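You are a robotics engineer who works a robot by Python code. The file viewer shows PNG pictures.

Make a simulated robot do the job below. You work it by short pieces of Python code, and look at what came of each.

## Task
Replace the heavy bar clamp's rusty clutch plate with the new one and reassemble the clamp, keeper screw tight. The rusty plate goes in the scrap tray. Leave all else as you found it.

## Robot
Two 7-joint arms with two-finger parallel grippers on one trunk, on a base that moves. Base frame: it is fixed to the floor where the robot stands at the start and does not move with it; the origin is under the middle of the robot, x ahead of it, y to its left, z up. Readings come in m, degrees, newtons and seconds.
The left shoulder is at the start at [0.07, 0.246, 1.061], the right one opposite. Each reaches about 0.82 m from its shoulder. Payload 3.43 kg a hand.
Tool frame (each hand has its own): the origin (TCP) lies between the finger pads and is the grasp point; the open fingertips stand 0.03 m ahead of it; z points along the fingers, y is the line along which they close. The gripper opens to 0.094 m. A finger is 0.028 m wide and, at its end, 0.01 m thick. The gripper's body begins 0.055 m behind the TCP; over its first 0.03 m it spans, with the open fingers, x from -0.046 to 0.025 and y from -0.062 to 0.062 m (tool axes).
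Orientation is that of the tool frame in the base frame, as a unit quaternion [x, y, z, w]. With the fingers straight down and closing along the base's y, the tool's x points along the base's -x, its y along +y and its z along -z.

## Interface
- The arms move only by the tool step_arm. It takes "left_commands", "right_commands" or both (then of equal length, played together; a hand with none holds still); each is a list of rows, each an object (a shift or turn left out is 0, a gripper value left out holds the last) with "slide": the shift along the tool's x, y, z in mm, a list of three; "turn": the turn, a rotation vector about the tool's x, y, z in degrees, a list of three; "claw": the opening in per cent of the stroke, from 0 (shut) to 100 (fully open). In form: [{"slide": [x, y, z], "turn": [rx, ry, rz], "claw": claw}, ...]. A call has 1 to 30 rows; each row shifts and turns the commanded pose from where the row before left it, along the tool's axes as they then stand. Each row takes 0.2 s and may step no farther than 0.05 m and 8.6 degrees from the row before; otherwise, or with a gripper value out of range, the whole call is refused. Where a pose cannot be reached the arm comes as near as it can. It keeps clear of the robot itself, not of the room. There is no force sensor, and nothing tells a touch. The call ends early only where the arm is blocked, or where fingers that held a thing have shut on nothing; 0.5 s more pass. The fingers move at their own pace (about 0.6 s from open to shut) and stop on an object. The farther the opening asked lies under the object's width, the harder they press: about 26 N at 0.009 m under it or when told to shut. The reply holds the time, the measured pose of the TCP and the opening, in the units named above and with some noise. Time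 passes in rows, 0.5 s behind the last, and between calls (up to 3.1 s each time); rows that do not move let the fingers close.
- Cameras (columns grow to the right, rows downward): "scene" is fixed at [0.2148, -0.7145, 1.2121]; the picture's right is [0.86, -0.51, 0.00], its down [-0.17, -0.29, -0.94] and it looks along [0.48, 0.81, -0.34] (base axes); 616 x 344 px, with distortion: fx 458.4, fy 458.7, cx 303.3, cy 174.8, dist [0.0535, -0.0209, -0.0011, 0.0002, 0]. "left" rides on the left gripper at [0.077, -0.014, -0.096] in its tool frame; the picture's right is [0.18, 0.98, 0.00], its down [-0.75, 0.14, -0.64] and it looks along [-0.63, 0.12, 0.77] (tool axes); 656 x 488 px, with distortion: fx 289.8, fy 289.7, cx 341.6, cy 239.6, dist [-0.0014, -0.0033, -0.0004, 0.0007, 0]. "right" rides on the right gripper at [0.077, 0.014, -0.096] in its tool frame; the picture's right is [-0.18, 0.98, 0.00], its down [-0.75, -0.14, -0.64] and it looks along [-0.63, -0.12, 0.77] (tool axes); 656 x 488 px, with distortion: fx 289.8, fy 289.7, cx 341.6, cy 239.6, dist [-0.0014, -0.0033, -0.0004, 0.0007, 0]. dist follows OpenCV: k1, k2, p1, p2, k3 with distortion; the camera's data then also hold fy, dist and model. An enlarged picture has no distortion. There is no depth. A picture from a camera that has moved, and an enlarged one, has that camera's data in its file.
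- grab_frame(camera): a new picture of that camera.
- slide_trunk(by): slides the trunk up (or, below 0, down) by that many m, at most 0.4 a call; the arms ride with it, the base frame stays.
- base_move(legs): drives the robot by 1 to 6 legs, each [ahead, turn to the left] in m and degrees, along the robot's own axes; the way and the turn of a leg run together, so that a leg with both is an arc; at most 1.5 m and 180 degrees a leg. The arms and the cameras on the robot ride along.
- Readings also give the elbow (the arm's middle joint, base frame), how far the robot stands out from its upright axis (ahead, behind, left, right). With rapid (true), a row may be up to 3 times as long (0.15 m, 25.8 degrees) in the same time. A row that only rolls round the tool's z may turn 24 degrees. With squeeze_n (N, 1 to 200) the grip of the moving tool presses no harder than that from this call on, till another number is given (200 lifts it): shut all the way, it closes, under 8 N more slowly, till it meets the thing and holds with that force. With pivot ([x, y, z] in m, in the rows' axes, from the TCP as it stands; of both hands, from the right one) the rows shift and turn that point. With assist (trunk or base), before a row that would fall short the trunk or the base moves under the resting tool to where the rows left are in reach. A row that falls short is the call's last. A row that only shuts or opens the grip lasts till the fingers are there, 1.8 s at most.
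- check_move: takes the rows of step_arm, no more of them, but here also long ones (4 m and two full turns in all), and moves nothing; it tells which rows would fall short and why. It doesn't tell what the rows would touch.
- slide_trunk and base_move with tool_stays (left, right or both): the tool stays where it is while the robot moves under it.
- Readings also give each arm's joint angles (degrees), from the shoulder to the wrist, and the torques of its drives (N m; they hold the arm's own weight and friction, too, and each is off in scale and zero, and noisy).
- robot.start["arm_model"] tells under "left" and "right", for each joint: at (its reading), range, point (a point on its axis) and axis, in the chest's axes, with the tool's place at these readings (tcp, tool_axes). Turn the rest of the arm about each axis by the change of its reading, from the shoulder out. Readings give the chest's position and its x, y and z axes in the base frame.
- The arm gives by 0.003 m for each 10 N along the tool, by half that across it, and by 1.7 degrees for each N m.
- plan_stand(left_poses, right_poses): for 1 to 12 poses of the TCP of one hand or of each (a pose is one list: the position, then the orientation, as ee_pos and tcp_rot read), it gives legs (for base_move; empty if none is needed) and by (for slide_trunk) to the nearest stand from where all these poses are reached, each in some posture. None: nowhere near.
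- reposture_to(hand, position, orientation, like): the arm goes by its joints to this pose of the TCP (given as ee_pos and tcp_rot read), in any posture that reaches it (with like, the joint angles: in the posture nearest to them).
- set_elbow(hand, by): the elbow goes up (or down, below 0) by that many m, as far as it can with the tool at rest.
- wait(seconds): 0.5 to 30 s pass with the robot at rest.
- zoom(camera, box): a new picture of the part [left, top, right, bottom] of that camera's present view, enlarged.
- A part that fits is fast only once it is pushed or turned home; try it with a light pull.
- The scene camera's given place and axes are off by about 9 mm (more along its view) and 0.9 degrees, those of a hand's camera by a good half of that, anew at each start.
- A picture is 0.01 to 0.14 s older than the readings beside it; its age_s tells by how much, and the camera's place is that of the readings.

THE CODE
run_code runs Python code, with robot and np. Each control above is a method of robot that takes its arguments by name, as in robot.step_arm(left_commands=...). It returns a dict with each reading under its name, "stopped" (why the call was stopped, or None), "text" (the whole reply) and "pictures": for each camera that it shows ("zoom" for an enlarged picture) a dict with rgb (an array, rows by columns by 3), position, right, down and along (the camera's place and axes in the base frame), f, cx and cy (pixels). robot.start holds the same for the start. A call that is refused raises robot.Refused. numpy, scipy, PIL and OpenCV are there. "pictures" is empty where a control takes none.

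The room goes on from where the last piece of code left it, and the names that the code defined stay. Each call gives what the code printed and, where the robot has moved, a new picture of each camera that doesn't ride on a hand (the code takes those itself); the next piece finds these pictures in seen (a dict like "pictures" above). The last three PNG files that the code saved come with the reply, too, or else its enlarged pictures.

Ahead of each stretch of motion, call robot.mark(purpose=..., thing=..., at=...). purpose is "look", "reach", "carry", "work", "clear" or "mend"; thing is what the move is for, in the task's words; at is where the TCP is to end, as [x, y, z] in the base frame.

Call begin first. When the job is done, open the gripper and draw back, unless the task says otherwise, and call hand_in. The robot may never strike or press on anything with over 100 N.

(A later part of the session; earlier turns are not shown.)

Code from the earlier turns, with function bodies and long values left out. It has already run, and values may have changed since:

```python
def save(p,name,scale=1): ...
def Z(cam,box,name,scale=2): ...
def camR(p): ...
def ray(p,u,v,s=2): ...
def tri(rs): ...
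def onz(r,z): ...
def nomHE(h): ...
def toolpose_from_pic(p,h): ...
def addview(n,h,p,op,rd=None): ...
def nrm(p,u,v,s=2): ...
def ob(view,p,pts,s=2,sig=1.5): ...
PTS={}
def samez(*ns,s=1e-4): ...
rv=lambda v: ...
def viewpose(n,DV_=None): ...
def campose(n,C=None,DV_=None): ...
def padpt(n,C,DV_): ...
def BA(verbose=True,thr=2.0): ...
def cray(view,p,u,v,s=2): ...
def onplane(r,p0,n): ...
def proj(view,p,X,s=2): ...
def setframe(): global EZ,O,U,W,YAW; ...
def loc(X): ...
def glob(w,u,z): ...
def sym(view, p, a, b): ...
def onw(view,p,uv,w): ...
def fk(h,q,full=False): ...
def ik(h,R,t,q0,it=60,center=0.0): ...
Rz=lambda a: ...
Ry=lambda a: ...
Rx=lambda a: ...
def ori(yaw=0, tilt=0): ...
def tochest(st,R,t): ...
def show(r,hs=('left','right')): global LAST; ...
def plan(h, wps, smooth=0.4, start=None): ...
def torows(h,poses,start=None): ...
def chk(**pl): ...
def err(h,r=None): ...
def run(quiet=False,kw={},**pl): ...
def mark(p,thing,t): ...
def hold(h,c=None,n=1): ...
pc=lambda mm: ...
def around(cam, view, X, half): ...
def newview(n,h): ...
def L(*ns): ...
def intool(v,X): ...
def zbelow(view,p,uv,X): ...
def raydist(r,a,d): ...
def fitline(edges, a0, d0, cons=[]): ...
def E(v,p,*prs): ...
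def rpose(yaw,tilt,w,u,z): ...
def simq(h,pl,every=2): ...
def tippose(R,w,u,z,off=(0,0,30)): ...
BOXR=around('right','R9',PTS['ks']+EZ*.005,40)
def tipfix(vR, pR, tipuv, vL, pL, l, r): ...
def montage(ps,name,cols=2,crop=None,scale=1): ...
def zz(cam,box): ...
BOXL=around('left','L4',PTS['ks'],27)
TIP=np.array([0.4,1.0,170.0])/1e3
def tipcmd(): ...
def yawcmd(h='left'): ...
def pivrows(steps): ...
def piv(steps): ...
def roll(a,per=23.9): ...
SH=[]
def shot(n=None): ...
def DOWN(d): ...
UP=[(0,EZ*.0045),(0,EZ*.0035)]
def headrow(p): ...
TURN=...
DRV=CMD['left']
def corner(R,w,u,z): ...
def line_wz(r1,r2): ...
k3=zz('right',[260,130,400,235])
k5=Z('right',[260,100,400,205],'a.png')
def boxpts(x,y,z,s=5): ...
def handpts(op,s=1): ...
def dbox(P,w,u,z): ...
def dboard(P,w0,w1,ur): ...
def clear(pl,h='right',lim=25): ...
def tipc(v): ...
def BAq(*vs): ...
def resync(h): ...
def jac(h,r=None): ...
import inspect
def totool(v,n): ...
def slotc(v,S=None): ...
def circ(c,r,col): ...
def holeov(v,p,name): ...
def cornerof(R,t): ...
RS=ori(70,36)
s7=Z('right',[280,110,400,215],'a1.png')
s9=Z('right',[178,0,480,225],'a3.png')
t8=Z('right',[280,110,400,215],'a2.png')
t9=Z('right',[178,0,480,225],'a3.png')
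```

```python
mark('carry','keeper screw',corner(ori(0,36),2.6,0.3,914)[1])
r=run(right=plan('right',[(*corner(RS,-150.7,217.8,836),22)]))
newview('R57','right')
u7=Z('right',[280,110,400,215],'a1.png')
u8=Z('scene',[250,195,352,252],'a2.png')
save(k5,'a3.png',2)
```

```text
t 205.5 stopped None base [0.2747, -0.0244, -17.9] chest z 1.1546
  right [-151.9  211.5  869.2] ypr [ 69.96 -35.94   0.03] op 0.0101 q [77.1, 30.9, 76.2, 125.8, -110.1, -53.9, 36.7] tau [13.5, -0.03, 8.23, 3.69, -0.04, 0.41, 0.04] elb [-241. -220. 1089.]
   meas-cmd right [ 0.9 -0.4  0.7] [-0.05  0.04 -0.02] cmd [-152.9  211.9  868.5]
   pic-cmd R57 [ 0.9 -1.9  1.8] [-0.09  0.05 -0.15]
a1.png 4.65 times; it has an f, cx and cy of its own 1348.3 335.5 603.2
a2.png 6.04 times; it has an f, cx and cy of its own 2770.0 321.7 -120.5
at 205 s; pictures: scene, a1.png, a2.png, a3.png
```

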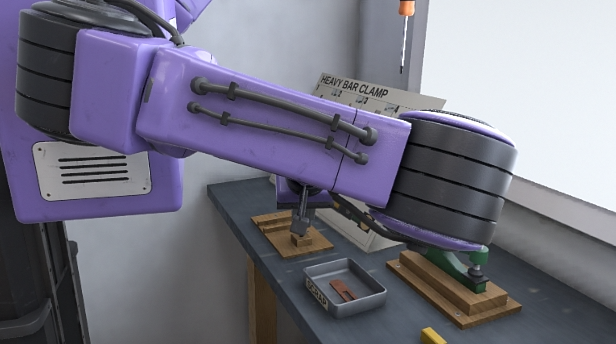

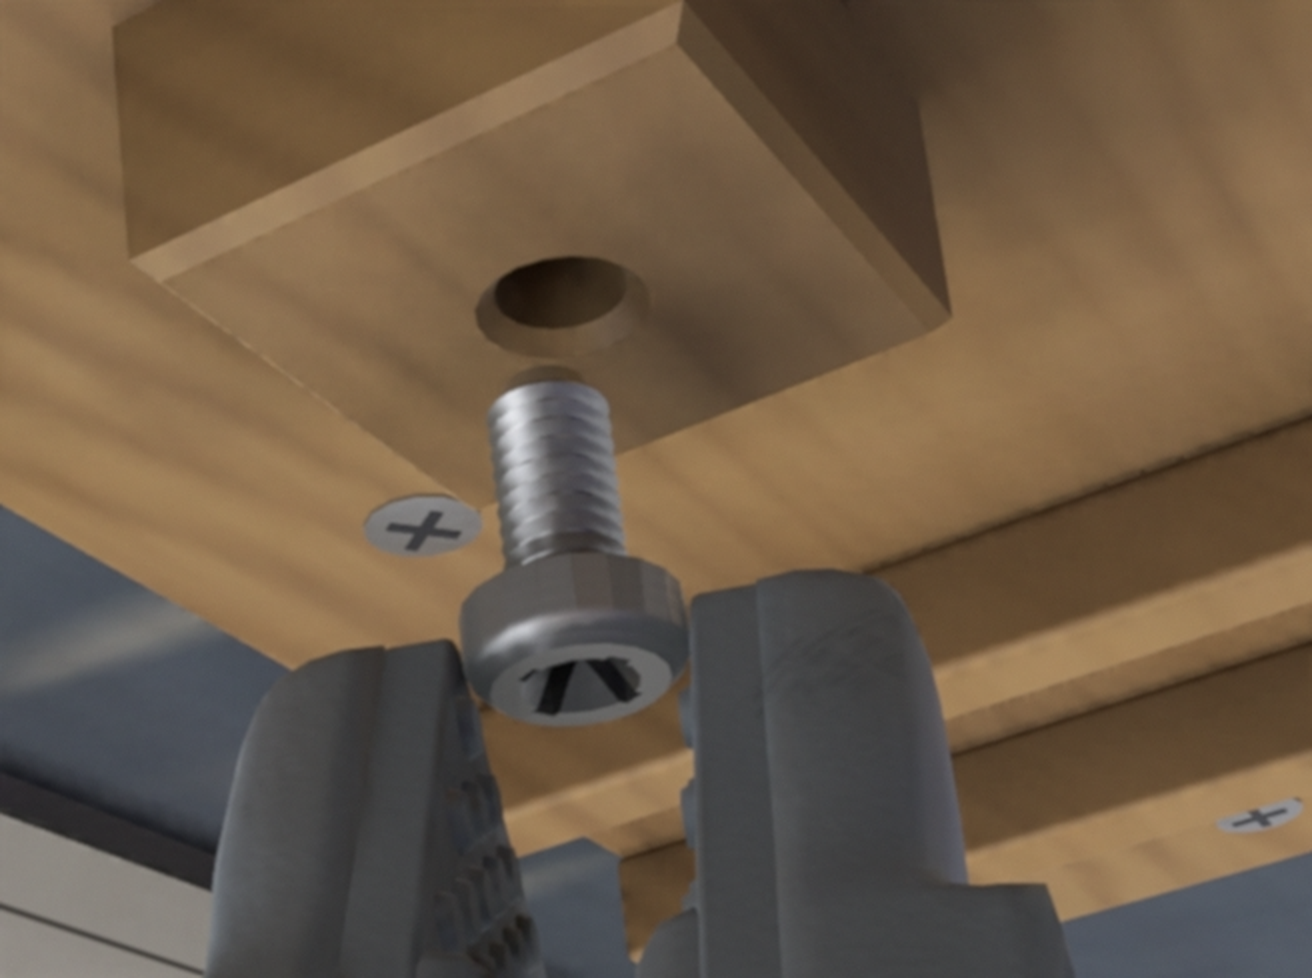

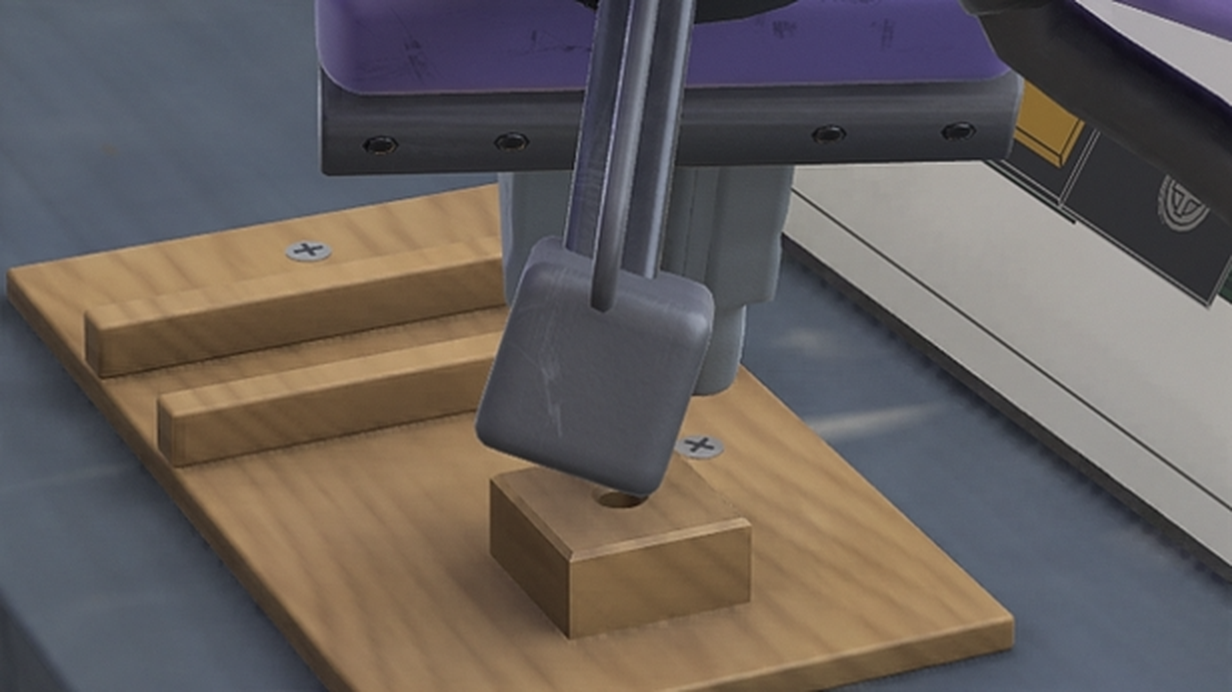

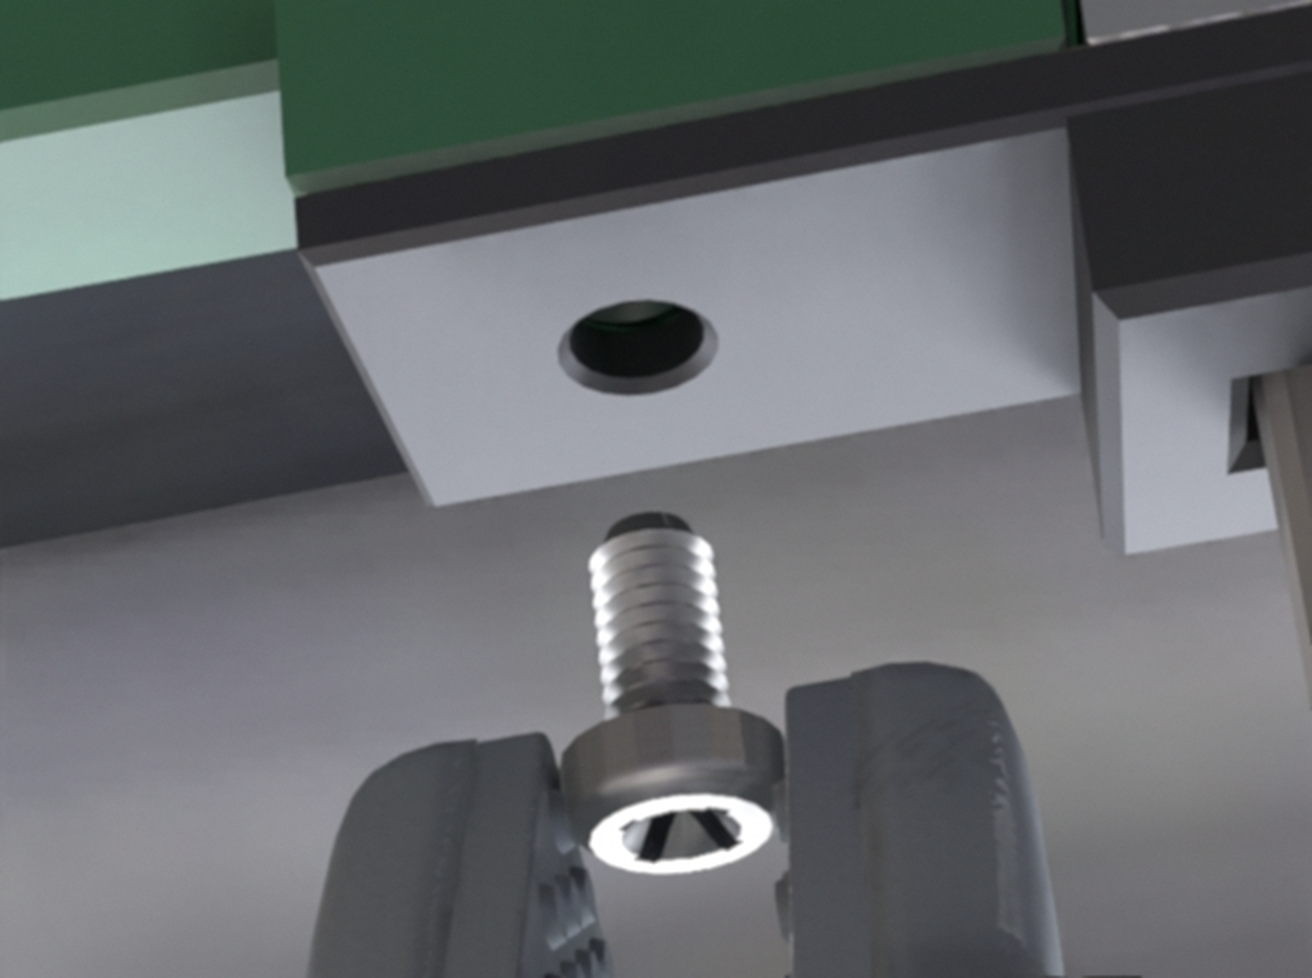

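```python
R0=ori(0,36)
wps=[(*corner(RS,-150,215,850),70),(*corner(ori(48,36),-125,150,900),150),(*corner(ori(3,36),-45,3,945),160),(*corner(R0,-4,0.4,933),70),(*corner(R0,2.6,0.4,923),30)]
pl=plan('right',wps); clear(pl); chk(right=pl)
```

```text
clearance {('screw', 'tips'): (9.4, 0), ('bar', 'tips'): (12.5, 12), ('handle', 'tips'): (21.4, 16), ('bar', 'fing'): (8.3, 13), ('handle', 'fing'): (16.4, 16), ('handle', 'body'): (7.8, 16), ('bar', 'box'): (13.3, 16), ('bar', 'body'): (16.6, 16)}
17 rows: every row is in reach
at 205 s; pictures: scene
```

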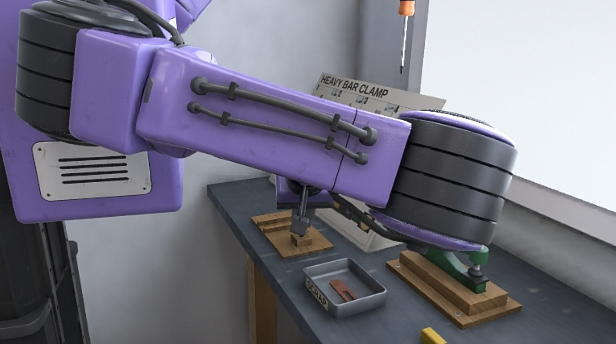

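```python
wps=[(*corner(RS,-150,215,850),70),(*corner(ori(48,36),-128,145,900),150),(*corner(ori(2,36),-55,2,943),160),(*corner(R0,-4,0.4,932),70),(*corner(R0,2.6,0.4,922.5),30)]
pl=plan('right',wps); clear(pl)
r=run(right=pl)
newview('R58','right')
v7=Z('right',[270,100,390,205],'a1.png')
v8=Z('scene',[400,188,502,245],'a2.png')
v9=Z('scene',[430,198,490,232],'a3.png')
```

```text
clearance {('screw', 'tips'): (9.3, 0), ('bar', 'tips'): (13.0, 13), ('handle', 'tips'): (21.4, 17), ('bar', 'fing'): (8.4, 14), ('handle', 'fing'): (16.4, 17), ('handle', 'body'): (7.6, 17), ('bar', 'box'): (13.2, 17), ('bar', 'body'): (16.6, 17)}
t 209.4 stopped None base [0.2747, -0.0244, -17.9] chest z 1.1548
  right [ -3.1  -0.4 955.6] ypr [  0.26 -36.18  -0.09] op 0.0101 q [88.6, 48.2, 83.3, 122.4, -105.6, -81.8, 94.0] tau [14.32, -0.36, 8.4, 0.43, -0.59, 0.06, -0.01] elb [-298. -285. 1148.]
   meas-cmd right [ 0.6 -0.8  0.6] [-0.07 -0.18  0.21] cmd [ -3.7   0.4 955. ]
   pic-cmd R58 [-0.2 -1.3  1.9] [ 0.1  -0.09  0.21]
a1.png 4.65 times; it has an f, cx and cy of its own 1348.3 382.3 649.7
a2.png 6.10 times; it has an f, cx and cy of its own 2796.6 -586.5 -80.5
a3.png 10.22 times; it has an f, cx and cy of its own 4685.4 -1283.0 -235.8
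at 209 s; pictures: scene, a1.png, a2.png, a3.png
```

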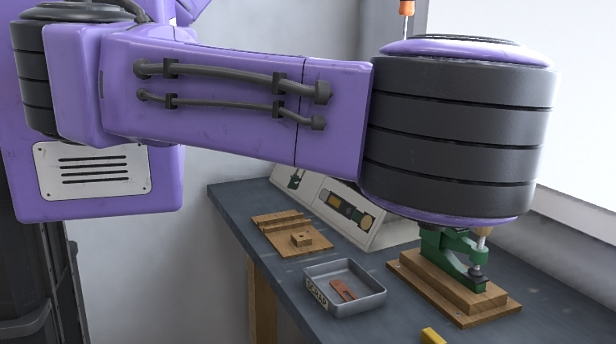

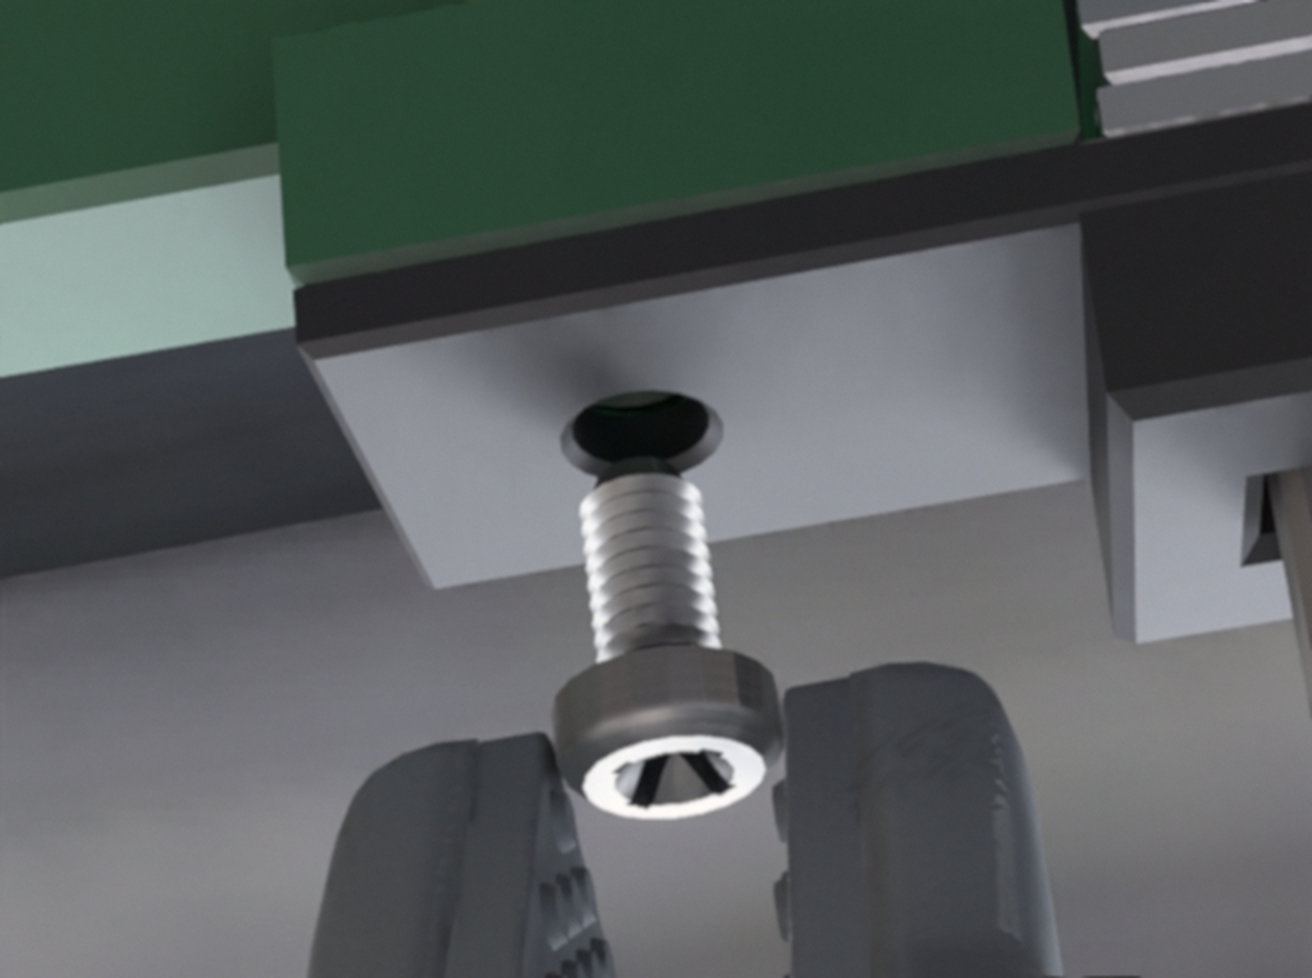

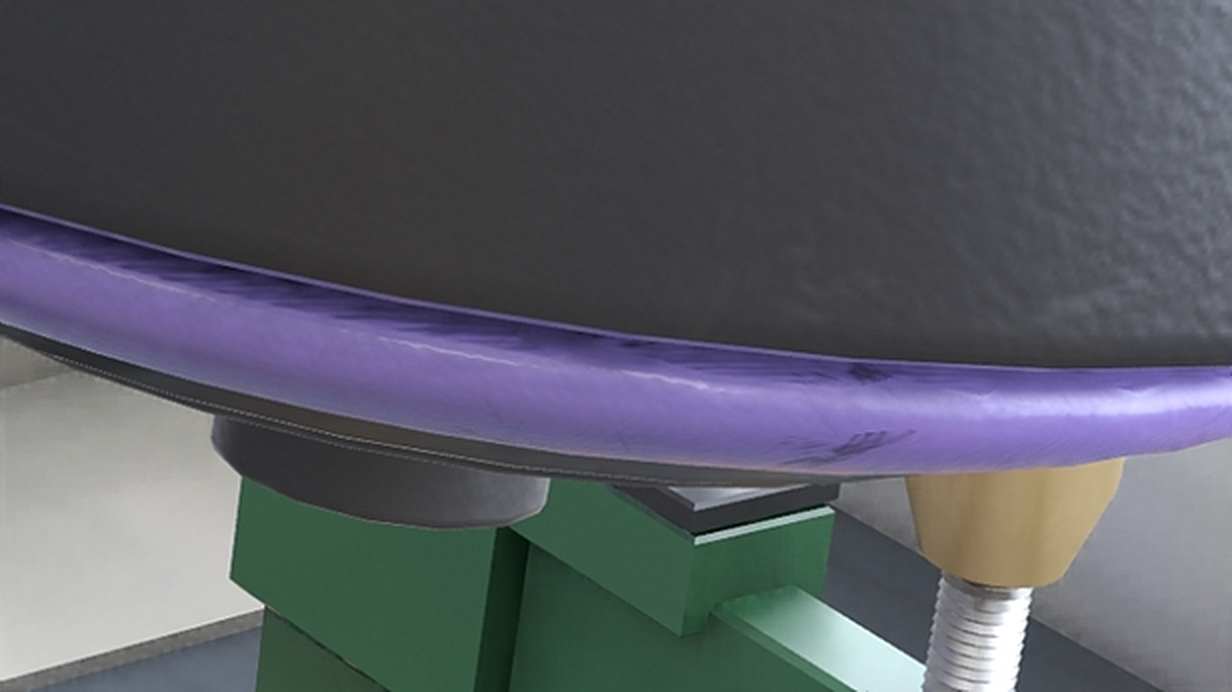

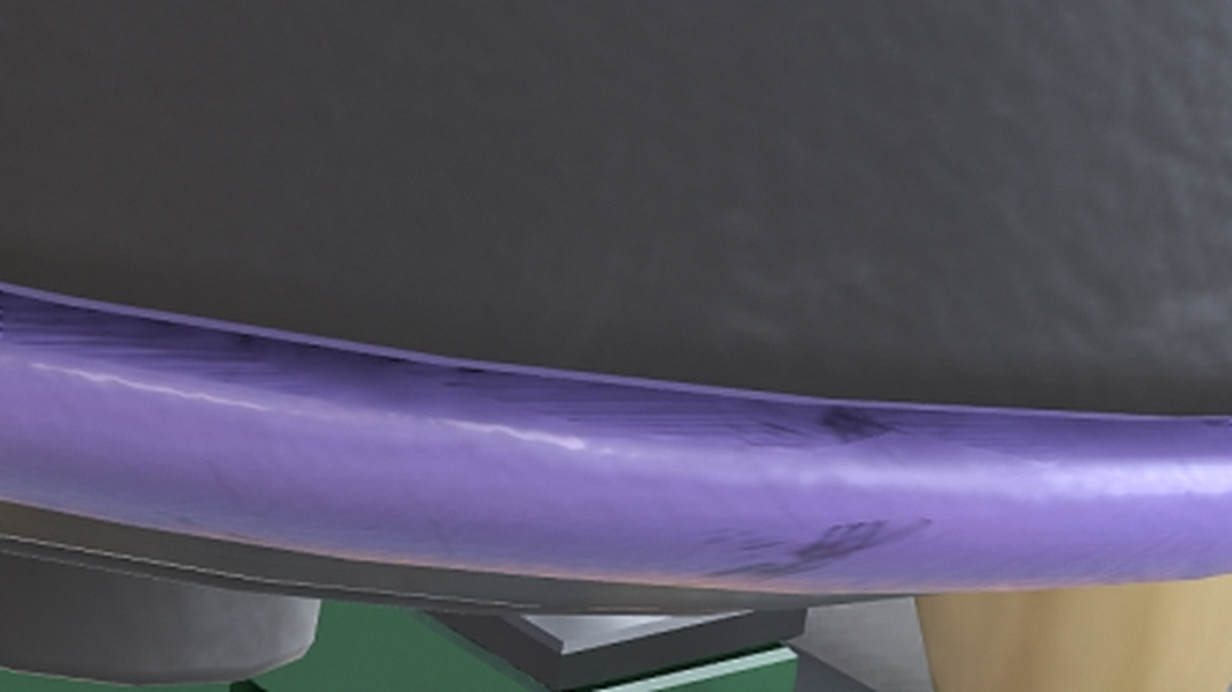

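```python
w9=Z('right',[100,0,560,300],'a1.png')
for n in ['ssL','ssR','jawFLt','jawFRt','jawFRb','jawFLb','bossFR','kfFR2','kfBR2','kbFR2','kbBR2','khole','stFR','sbFR','sbFL','bdR']:
    print(n, loc(PTS[n]).round(1), proj('R58',w9,PTS[n]).round(0), proj('R58',v7,PTS[n]).round(0))
newview('L6','left')
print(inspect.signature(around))
try:
    w8=around('left','L6',glob(2.6,0.4,918),40); print(w8 if not isinstance(w8,dict) else 'pic')
except Exception as e: print(e)
```

```text
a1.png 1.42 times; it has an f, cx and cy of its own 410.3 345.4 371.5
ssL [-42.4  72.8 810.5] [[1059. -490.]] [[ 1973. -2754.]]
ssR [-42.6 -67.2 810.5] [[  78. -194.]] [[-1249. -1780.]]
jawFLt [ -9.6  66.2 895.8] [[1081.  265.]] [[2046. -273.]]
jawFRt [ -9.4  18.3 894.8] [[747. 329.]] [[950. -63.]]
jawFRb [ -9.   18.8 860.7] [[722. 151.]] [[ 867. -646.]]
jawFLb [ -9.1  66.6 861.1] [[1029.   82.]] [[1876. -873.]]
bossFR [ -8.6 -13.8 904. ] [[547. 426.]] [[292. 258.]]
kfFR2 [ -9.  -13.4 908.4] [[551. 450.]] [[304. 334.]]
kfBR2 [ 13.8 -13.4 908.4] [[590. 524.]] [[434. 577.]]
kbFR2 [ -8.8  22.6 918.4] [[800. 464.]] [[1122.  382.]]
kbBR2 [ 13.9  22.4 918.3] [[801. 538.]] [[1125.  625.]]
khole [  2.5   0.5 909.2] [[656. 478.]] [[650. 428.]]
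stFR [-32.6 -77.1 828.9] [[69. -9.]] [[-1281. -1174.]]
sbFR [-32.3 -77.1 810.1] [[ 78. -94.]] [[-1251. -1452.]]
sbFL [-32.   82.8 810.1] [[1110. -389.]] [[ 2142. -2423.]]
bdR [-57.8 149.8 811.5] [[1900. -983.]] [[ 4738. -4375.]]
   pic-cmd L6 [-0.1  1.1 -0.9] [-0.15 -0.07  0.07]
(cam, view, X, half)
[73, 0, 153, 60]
at 209 s; pictures: a1.png
```

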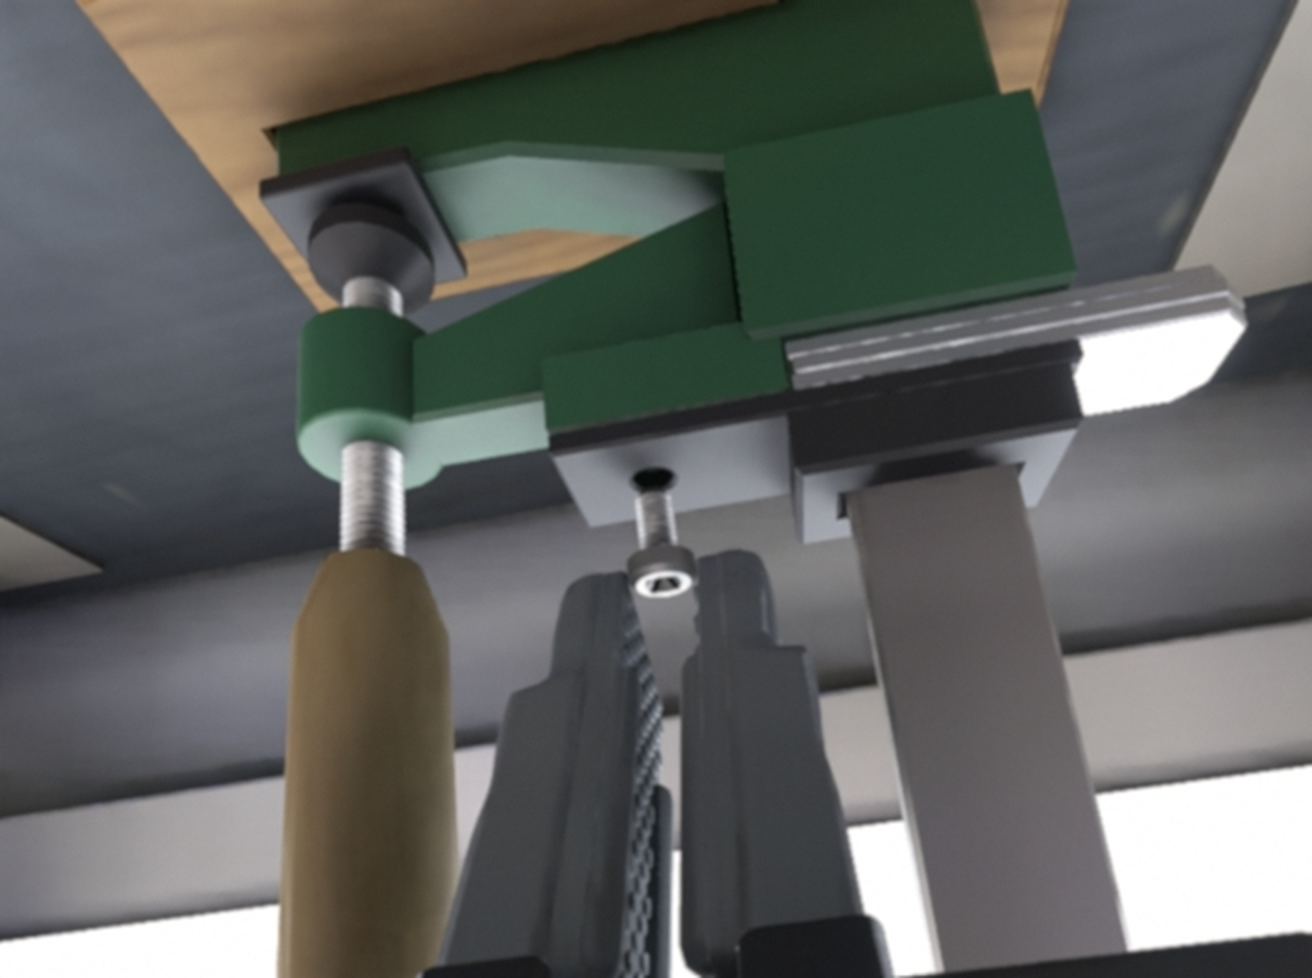

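```python
w7=Z('left',[60,0,170,82],'a1.png')
w6=Z('left',[0,0,330,245],'a2.png')
print(proj('L6',w7,glob(2.6,0.4,909.2)),proj('L6',w7,glob(2.6,0.4,924)))
```

```text
a1.png 5.78 times; it has an f, cx and cy of its own 1676.0 1651.2 1402.3
a2.png 1.94 times; it has an f, cx and cy of its own 563.6 678.4 476.2
[[ 712.9916 -375.517 ]] [[ 621.9795 -385.2696]]
at 209 s; pictures: a1.png, a2.png
```

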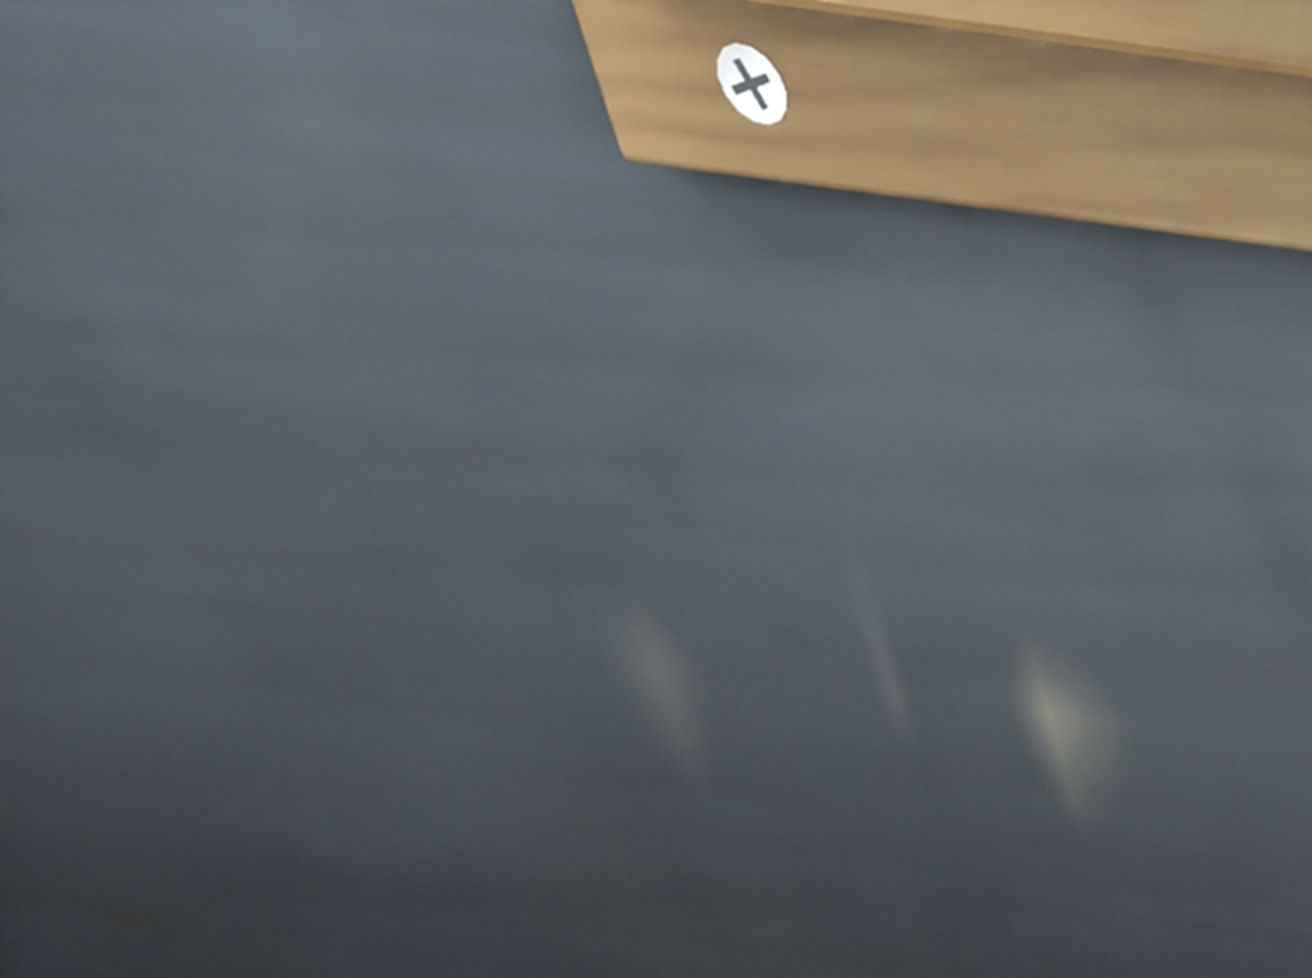

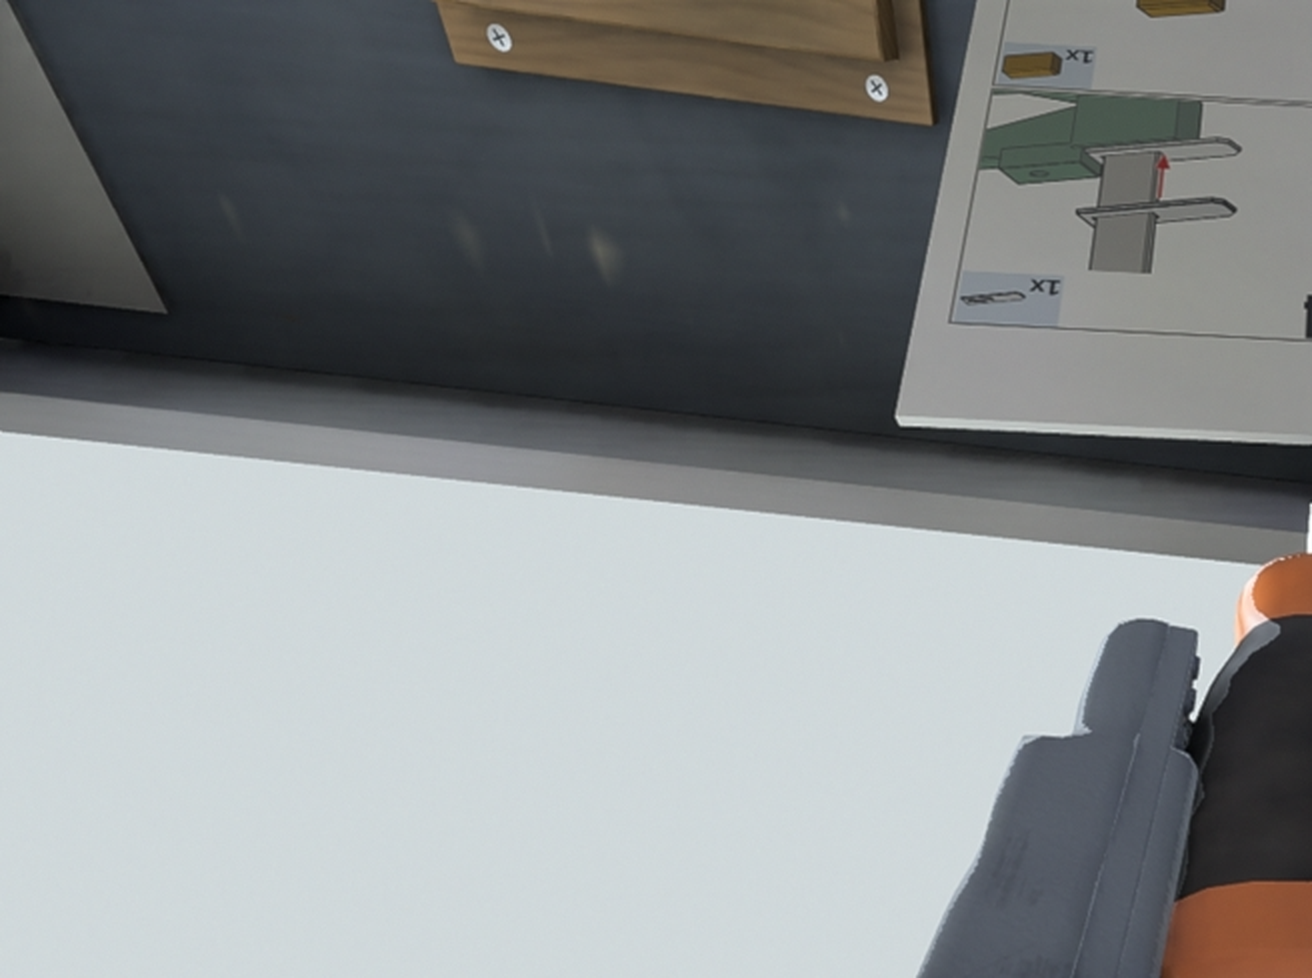

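```python
ob('R56',t8,{'bkBRb':(134,326,3),'bkBRt':(152,574,3),'bkFRb':(692,72,3),'bkFRt':(728,342,3),'bkFLt':(994,603,3)})
ob('R56',t9,{'hbBR':(63,662,3),'hbFR':(1047,135,3),'hbFL':(1270,885,3)})
BAq('R56'); print(cornerof(*viewpose('R56')[:2]))
Xh=onz(cray('R56',t8,581,685),0.824); print('head',loc(Xh)); HT=np.array(intool('R56',Xh)); print('head in tool',HT)
v6=Z('right',[360,80,480,185],'a1.png')
from scipy.optimize import least_squares
KM={n:loc(PTS[n])-loc(PTS['kh']) for n in ('kh','kfFR_47','kfBR_47','kbFR_47','ksFR','ksBR','ksFL','ksBL')}
print(KM)
```

```text
rms 0.4256772668470662 cost 130.6554370981055
  big R1 bd4R [-2.1 -1.6]
  big R38 hbBR [0.3 2. ]
pad [-0.23  0.85 -0.14] [] +- [0.06 0.04 0.31] []
R56 [-0.06  0.03 -0.15] [-0.02 -0.01  0.09]
[-151.1  216.8  820.3]
head [-151.   217.3  824. ]
head in tool [11.41  0.09 27.36]
a1.png 4.65 times; it has an f, cx and cy of its own 1347.1 -36.3 742.3
{'kh': array([0., 0., 0.]), 'kfFR_47': array([-11.2, -13.2,   0. ]), 'kfBR_47': array([ 10.9, -13.4,  -0.3]), 'kbFR_47': array([-10.2,  23.3,  10. ]), 'ksFR': array([-4.1, 28.3,  9.9]), 'ksBR': array([ 4.5, 28.3,  9.9]), 'ksFL': array([-3.8, 56.1,  9.8]), 'ksBL': array([ 4.7, 56.1,  9.7])}
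at 209 s; pictures: a1.png
```

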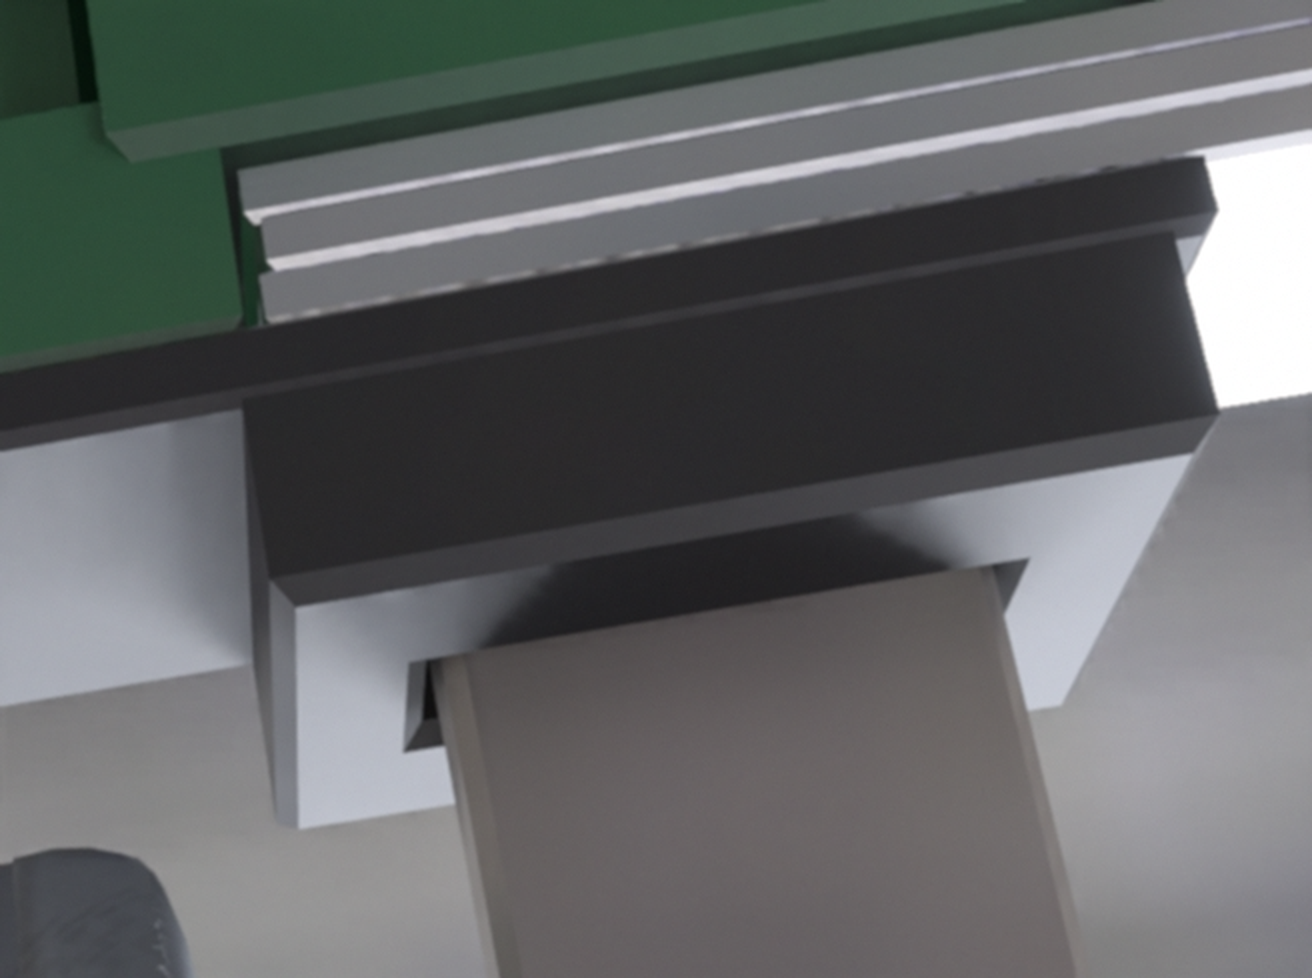

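```python
from scipy.spatial.transform import Rotation as Rot_
def fitK(view,obs):
    def f(x):
        Rk=Rot_.from_rotvec(np.radians(x[3:])).as_matrix(); res=[]
        for p,n,uv in obs:
            res+=list(proj(view,p,glob(*(x[:3]+Rk@KM[n])))[0]-uv)
        return np.array(res+list(x[3:]*2))
    s=least_squares(f,np.array([2.5,0.4,909,0,0,0.4]))
    print(s.x.round(2), s.fun.round(1)); return s.x
obsK=[(v7,'kh',(642,435)),(v7,'kfFR_47',(317,358)),(v7,'kfBR_47',(436,588)),(v7,'kbFR_47',(1134,421)),(v6,'ksFR',(410,662)),(v6,'ksBR',(403,753)),(v6,'ksFL',(1030,558))]
xk=fitK('R58',obsK)
Rv,tv=viewpose('R58')[:2]
Xs=tv+Rv@(HT/1000); print('head',loc(Xs), proj('R58',v7,Xs), 'obs (674,777)', 'tip',proj('R58',v7,Xs-EZ*0.016))
print('head-hole',loc(Xs)-xk[:3]); print(cornerof(Rv,tv))
```

```text
[  3.52  -0.07 909.02   0.87  -0.53   0.14] [-0.4  3.9 -1.2 -1.7  0.8 -2.   2.   1.6 -1.4 -1.4  1.   0.5 -0.7 -1.   1.7 -1.1  0.3]
head [  3.4  -0.4 927.4] [[674.5394 778.055 ]] obs (674,777) tip [[638.9062 481.4889]]
head-hole [-0.1219 -0.3293 18.3827]
[  2.8  -0.5 923.7]
at 209 s; pictures: none, as the robot has not moved
```

```python
r=run(right=plan('right',[(*corner(R0,2.65,0.7,920.5),8),(*corner(R0,2.65,0.7,913.3),10)]))
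newview('R59','right')
x7=Z('right',[270,100,390,205],'a1.png')
x6=Z('right',[360,100,480,205],'a2.png')
save(k3,'a3.png',2)
```

```text
t 211.0 stopped None base [0.2747, -0.0244, -17.9] chest z 1.1548
  right [ -3.4  -0.9 946.9] ypr [  0.26 -36.18  -0.09] op 0.0101 q [87.8, 48.0, 82.6, 121.9, -107.2, -80.9, 94.1] tau [14.81, -0.72, 8.61, 0.57, -0.54, 0.09, 0.1] elb [-293. -278. 1145.]
   meas-cmd right [ 0.2 -1.6  1.1] [-0.07 -0.18  0.21] cmd [ -3.7   0.7 945.8]
   pic-cmd R59 [ 0.9 -1.   1.8] [ 0.16 -0.16  0.25]
a1.png 4.65 times; it has an f, cx and cy of its own 1348.3 382.3 649.7
a2.png 4.65 times; it has an f, cx and cy of its own 1348.3 -36.8 649.7
at 211 s; pictures: scene, a1.png, a2.png, a3.png
```

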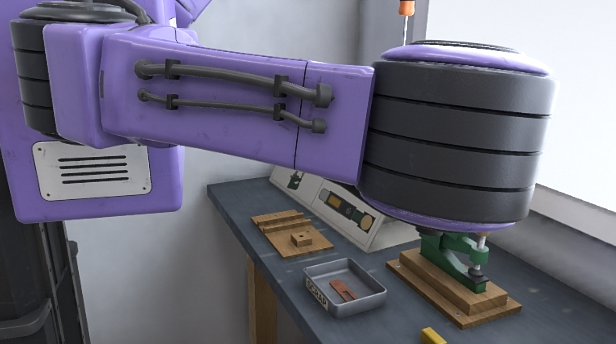

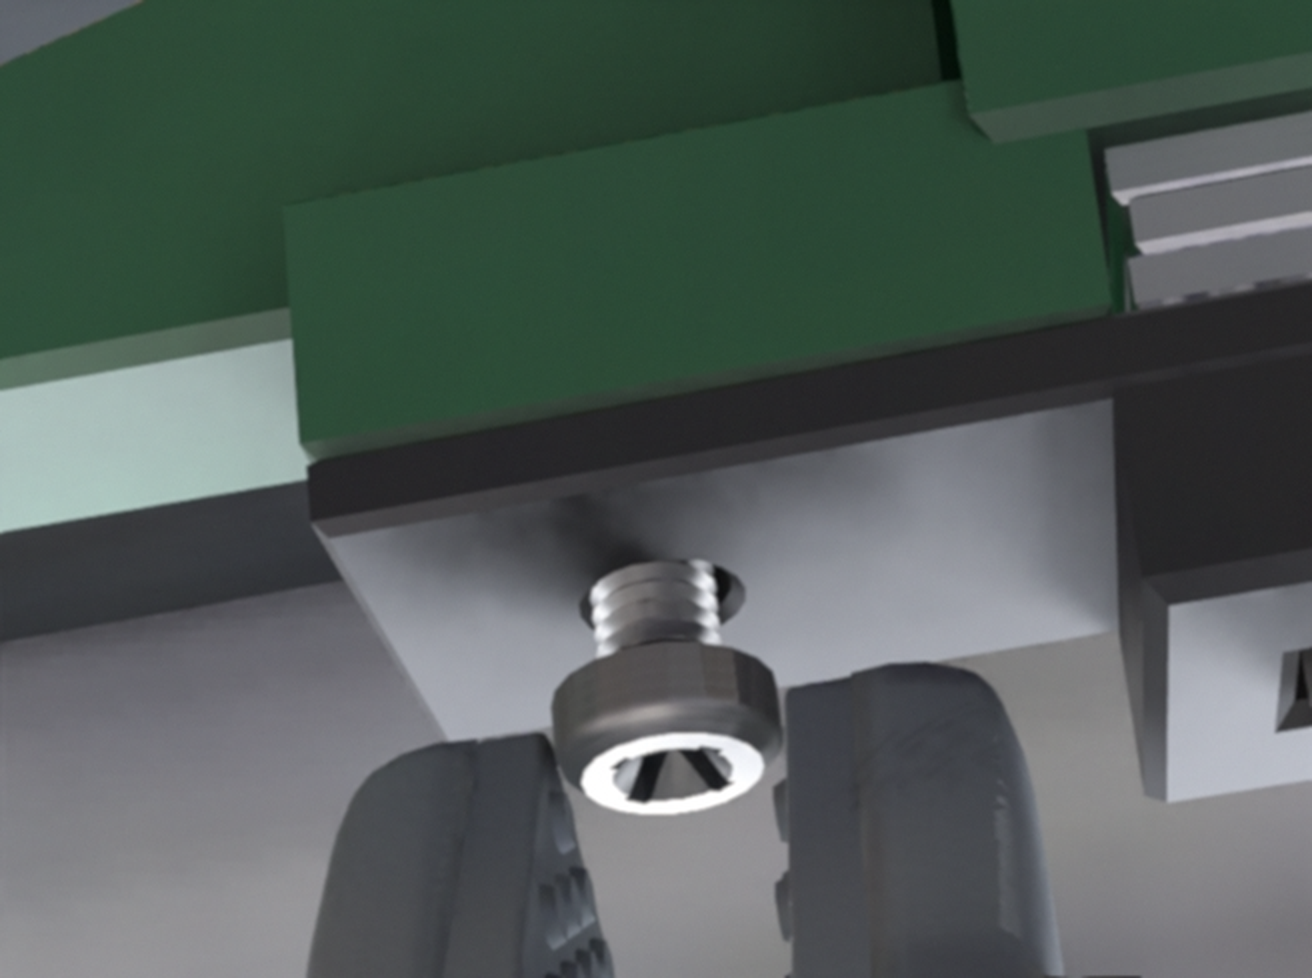

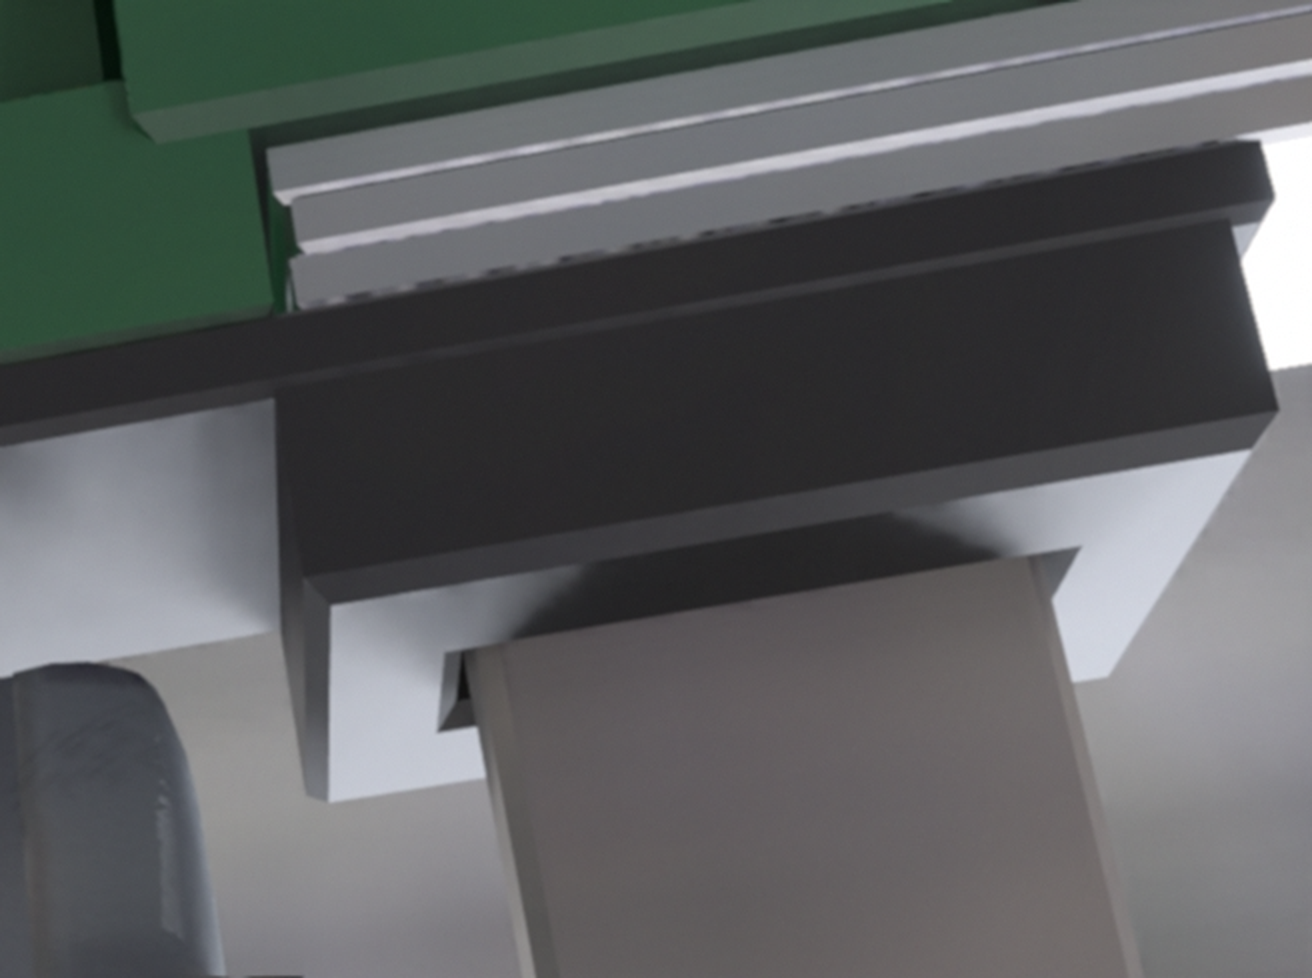

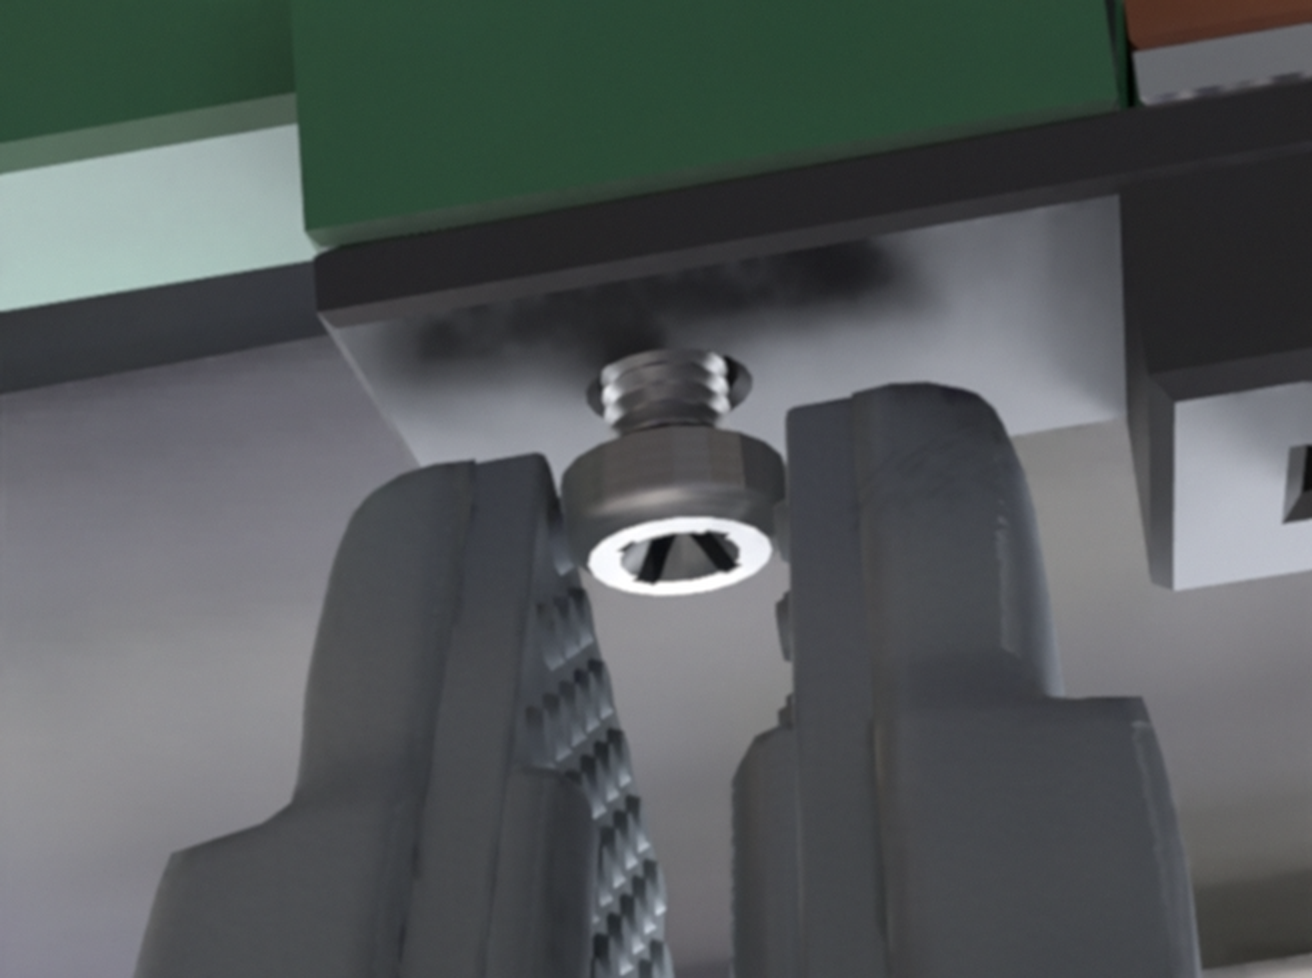

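```python
mark('clear','keeper screw',glob(-87,-3.5,905))
r=run(right=hold('right',pc(16),1))
y7_=Z('right',[270,100,390,205],'a1.png')
print(loc(DRV[1]) if isinstance(DRV,tuple) else DRV, tipcmd(), yawcmd())
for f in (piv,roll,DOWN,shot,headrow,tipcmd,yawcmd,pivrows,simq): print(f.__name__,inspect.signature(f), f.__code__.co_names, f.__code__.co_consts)
print(UP, DOWN(8), roll(-90), BOXL, BOXR, TIP, TURN, len(SH))
```

```text
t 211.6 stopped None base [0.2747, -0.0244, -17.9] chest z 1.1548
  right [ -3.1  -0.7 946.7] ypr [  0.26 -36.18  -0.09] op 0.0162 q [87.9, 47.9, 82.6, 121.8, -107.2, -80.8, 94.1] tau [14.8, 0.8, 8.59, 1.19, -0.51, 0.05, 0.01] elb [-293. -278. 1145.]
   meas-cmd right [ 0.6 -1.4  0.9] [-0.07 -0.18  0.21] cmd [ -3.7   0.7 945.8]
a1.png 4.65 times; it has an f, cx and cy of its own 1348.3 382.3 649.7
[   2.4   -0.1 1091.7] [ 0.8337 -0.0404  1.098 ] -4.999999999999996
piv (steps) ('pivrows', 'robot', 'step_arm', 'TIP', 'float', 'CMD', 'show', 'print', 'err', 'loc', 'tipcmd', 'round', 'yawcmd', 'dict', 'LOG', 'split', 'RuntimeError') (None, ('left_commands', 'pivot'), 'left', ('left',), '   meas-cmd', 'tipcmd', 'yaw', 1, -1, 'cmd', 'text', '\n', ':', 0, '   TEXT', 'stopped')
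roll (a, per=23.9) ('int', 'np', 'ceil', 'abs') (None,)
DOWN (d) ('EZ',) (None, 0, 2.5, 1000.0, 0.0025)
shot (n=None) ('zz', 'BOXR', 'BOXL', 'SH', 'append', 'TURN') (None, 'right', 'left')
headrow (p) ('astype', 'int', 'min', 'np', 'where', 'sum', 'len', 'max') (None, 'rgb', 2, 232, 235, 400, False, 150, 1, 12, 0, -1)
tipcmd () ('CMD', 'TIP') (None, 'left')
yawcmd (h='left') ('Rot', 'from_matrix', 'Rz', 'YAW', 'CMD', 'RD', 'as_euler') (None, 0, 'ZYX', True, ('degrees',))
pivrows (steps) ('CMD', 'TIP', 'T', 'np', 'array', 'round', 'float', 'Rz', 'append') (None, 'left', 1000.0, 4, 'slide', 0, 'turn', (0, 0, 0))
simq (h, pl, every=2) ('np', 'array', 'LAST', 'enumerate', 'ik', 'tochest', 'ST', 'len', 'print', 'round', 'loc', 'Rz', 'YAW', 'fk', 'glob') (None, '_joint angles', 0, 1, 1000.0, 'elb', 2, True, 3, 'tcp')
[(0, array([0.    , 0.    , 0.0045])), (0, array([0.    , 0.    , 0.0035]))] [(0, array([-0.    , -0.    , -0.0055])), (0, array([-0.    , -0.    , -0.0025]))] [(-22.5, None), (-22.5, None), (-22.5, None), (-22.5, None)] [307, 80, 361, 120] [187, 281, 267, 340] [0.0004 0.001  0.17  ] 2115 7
at 212 s; pictures: scene, a1.png
```

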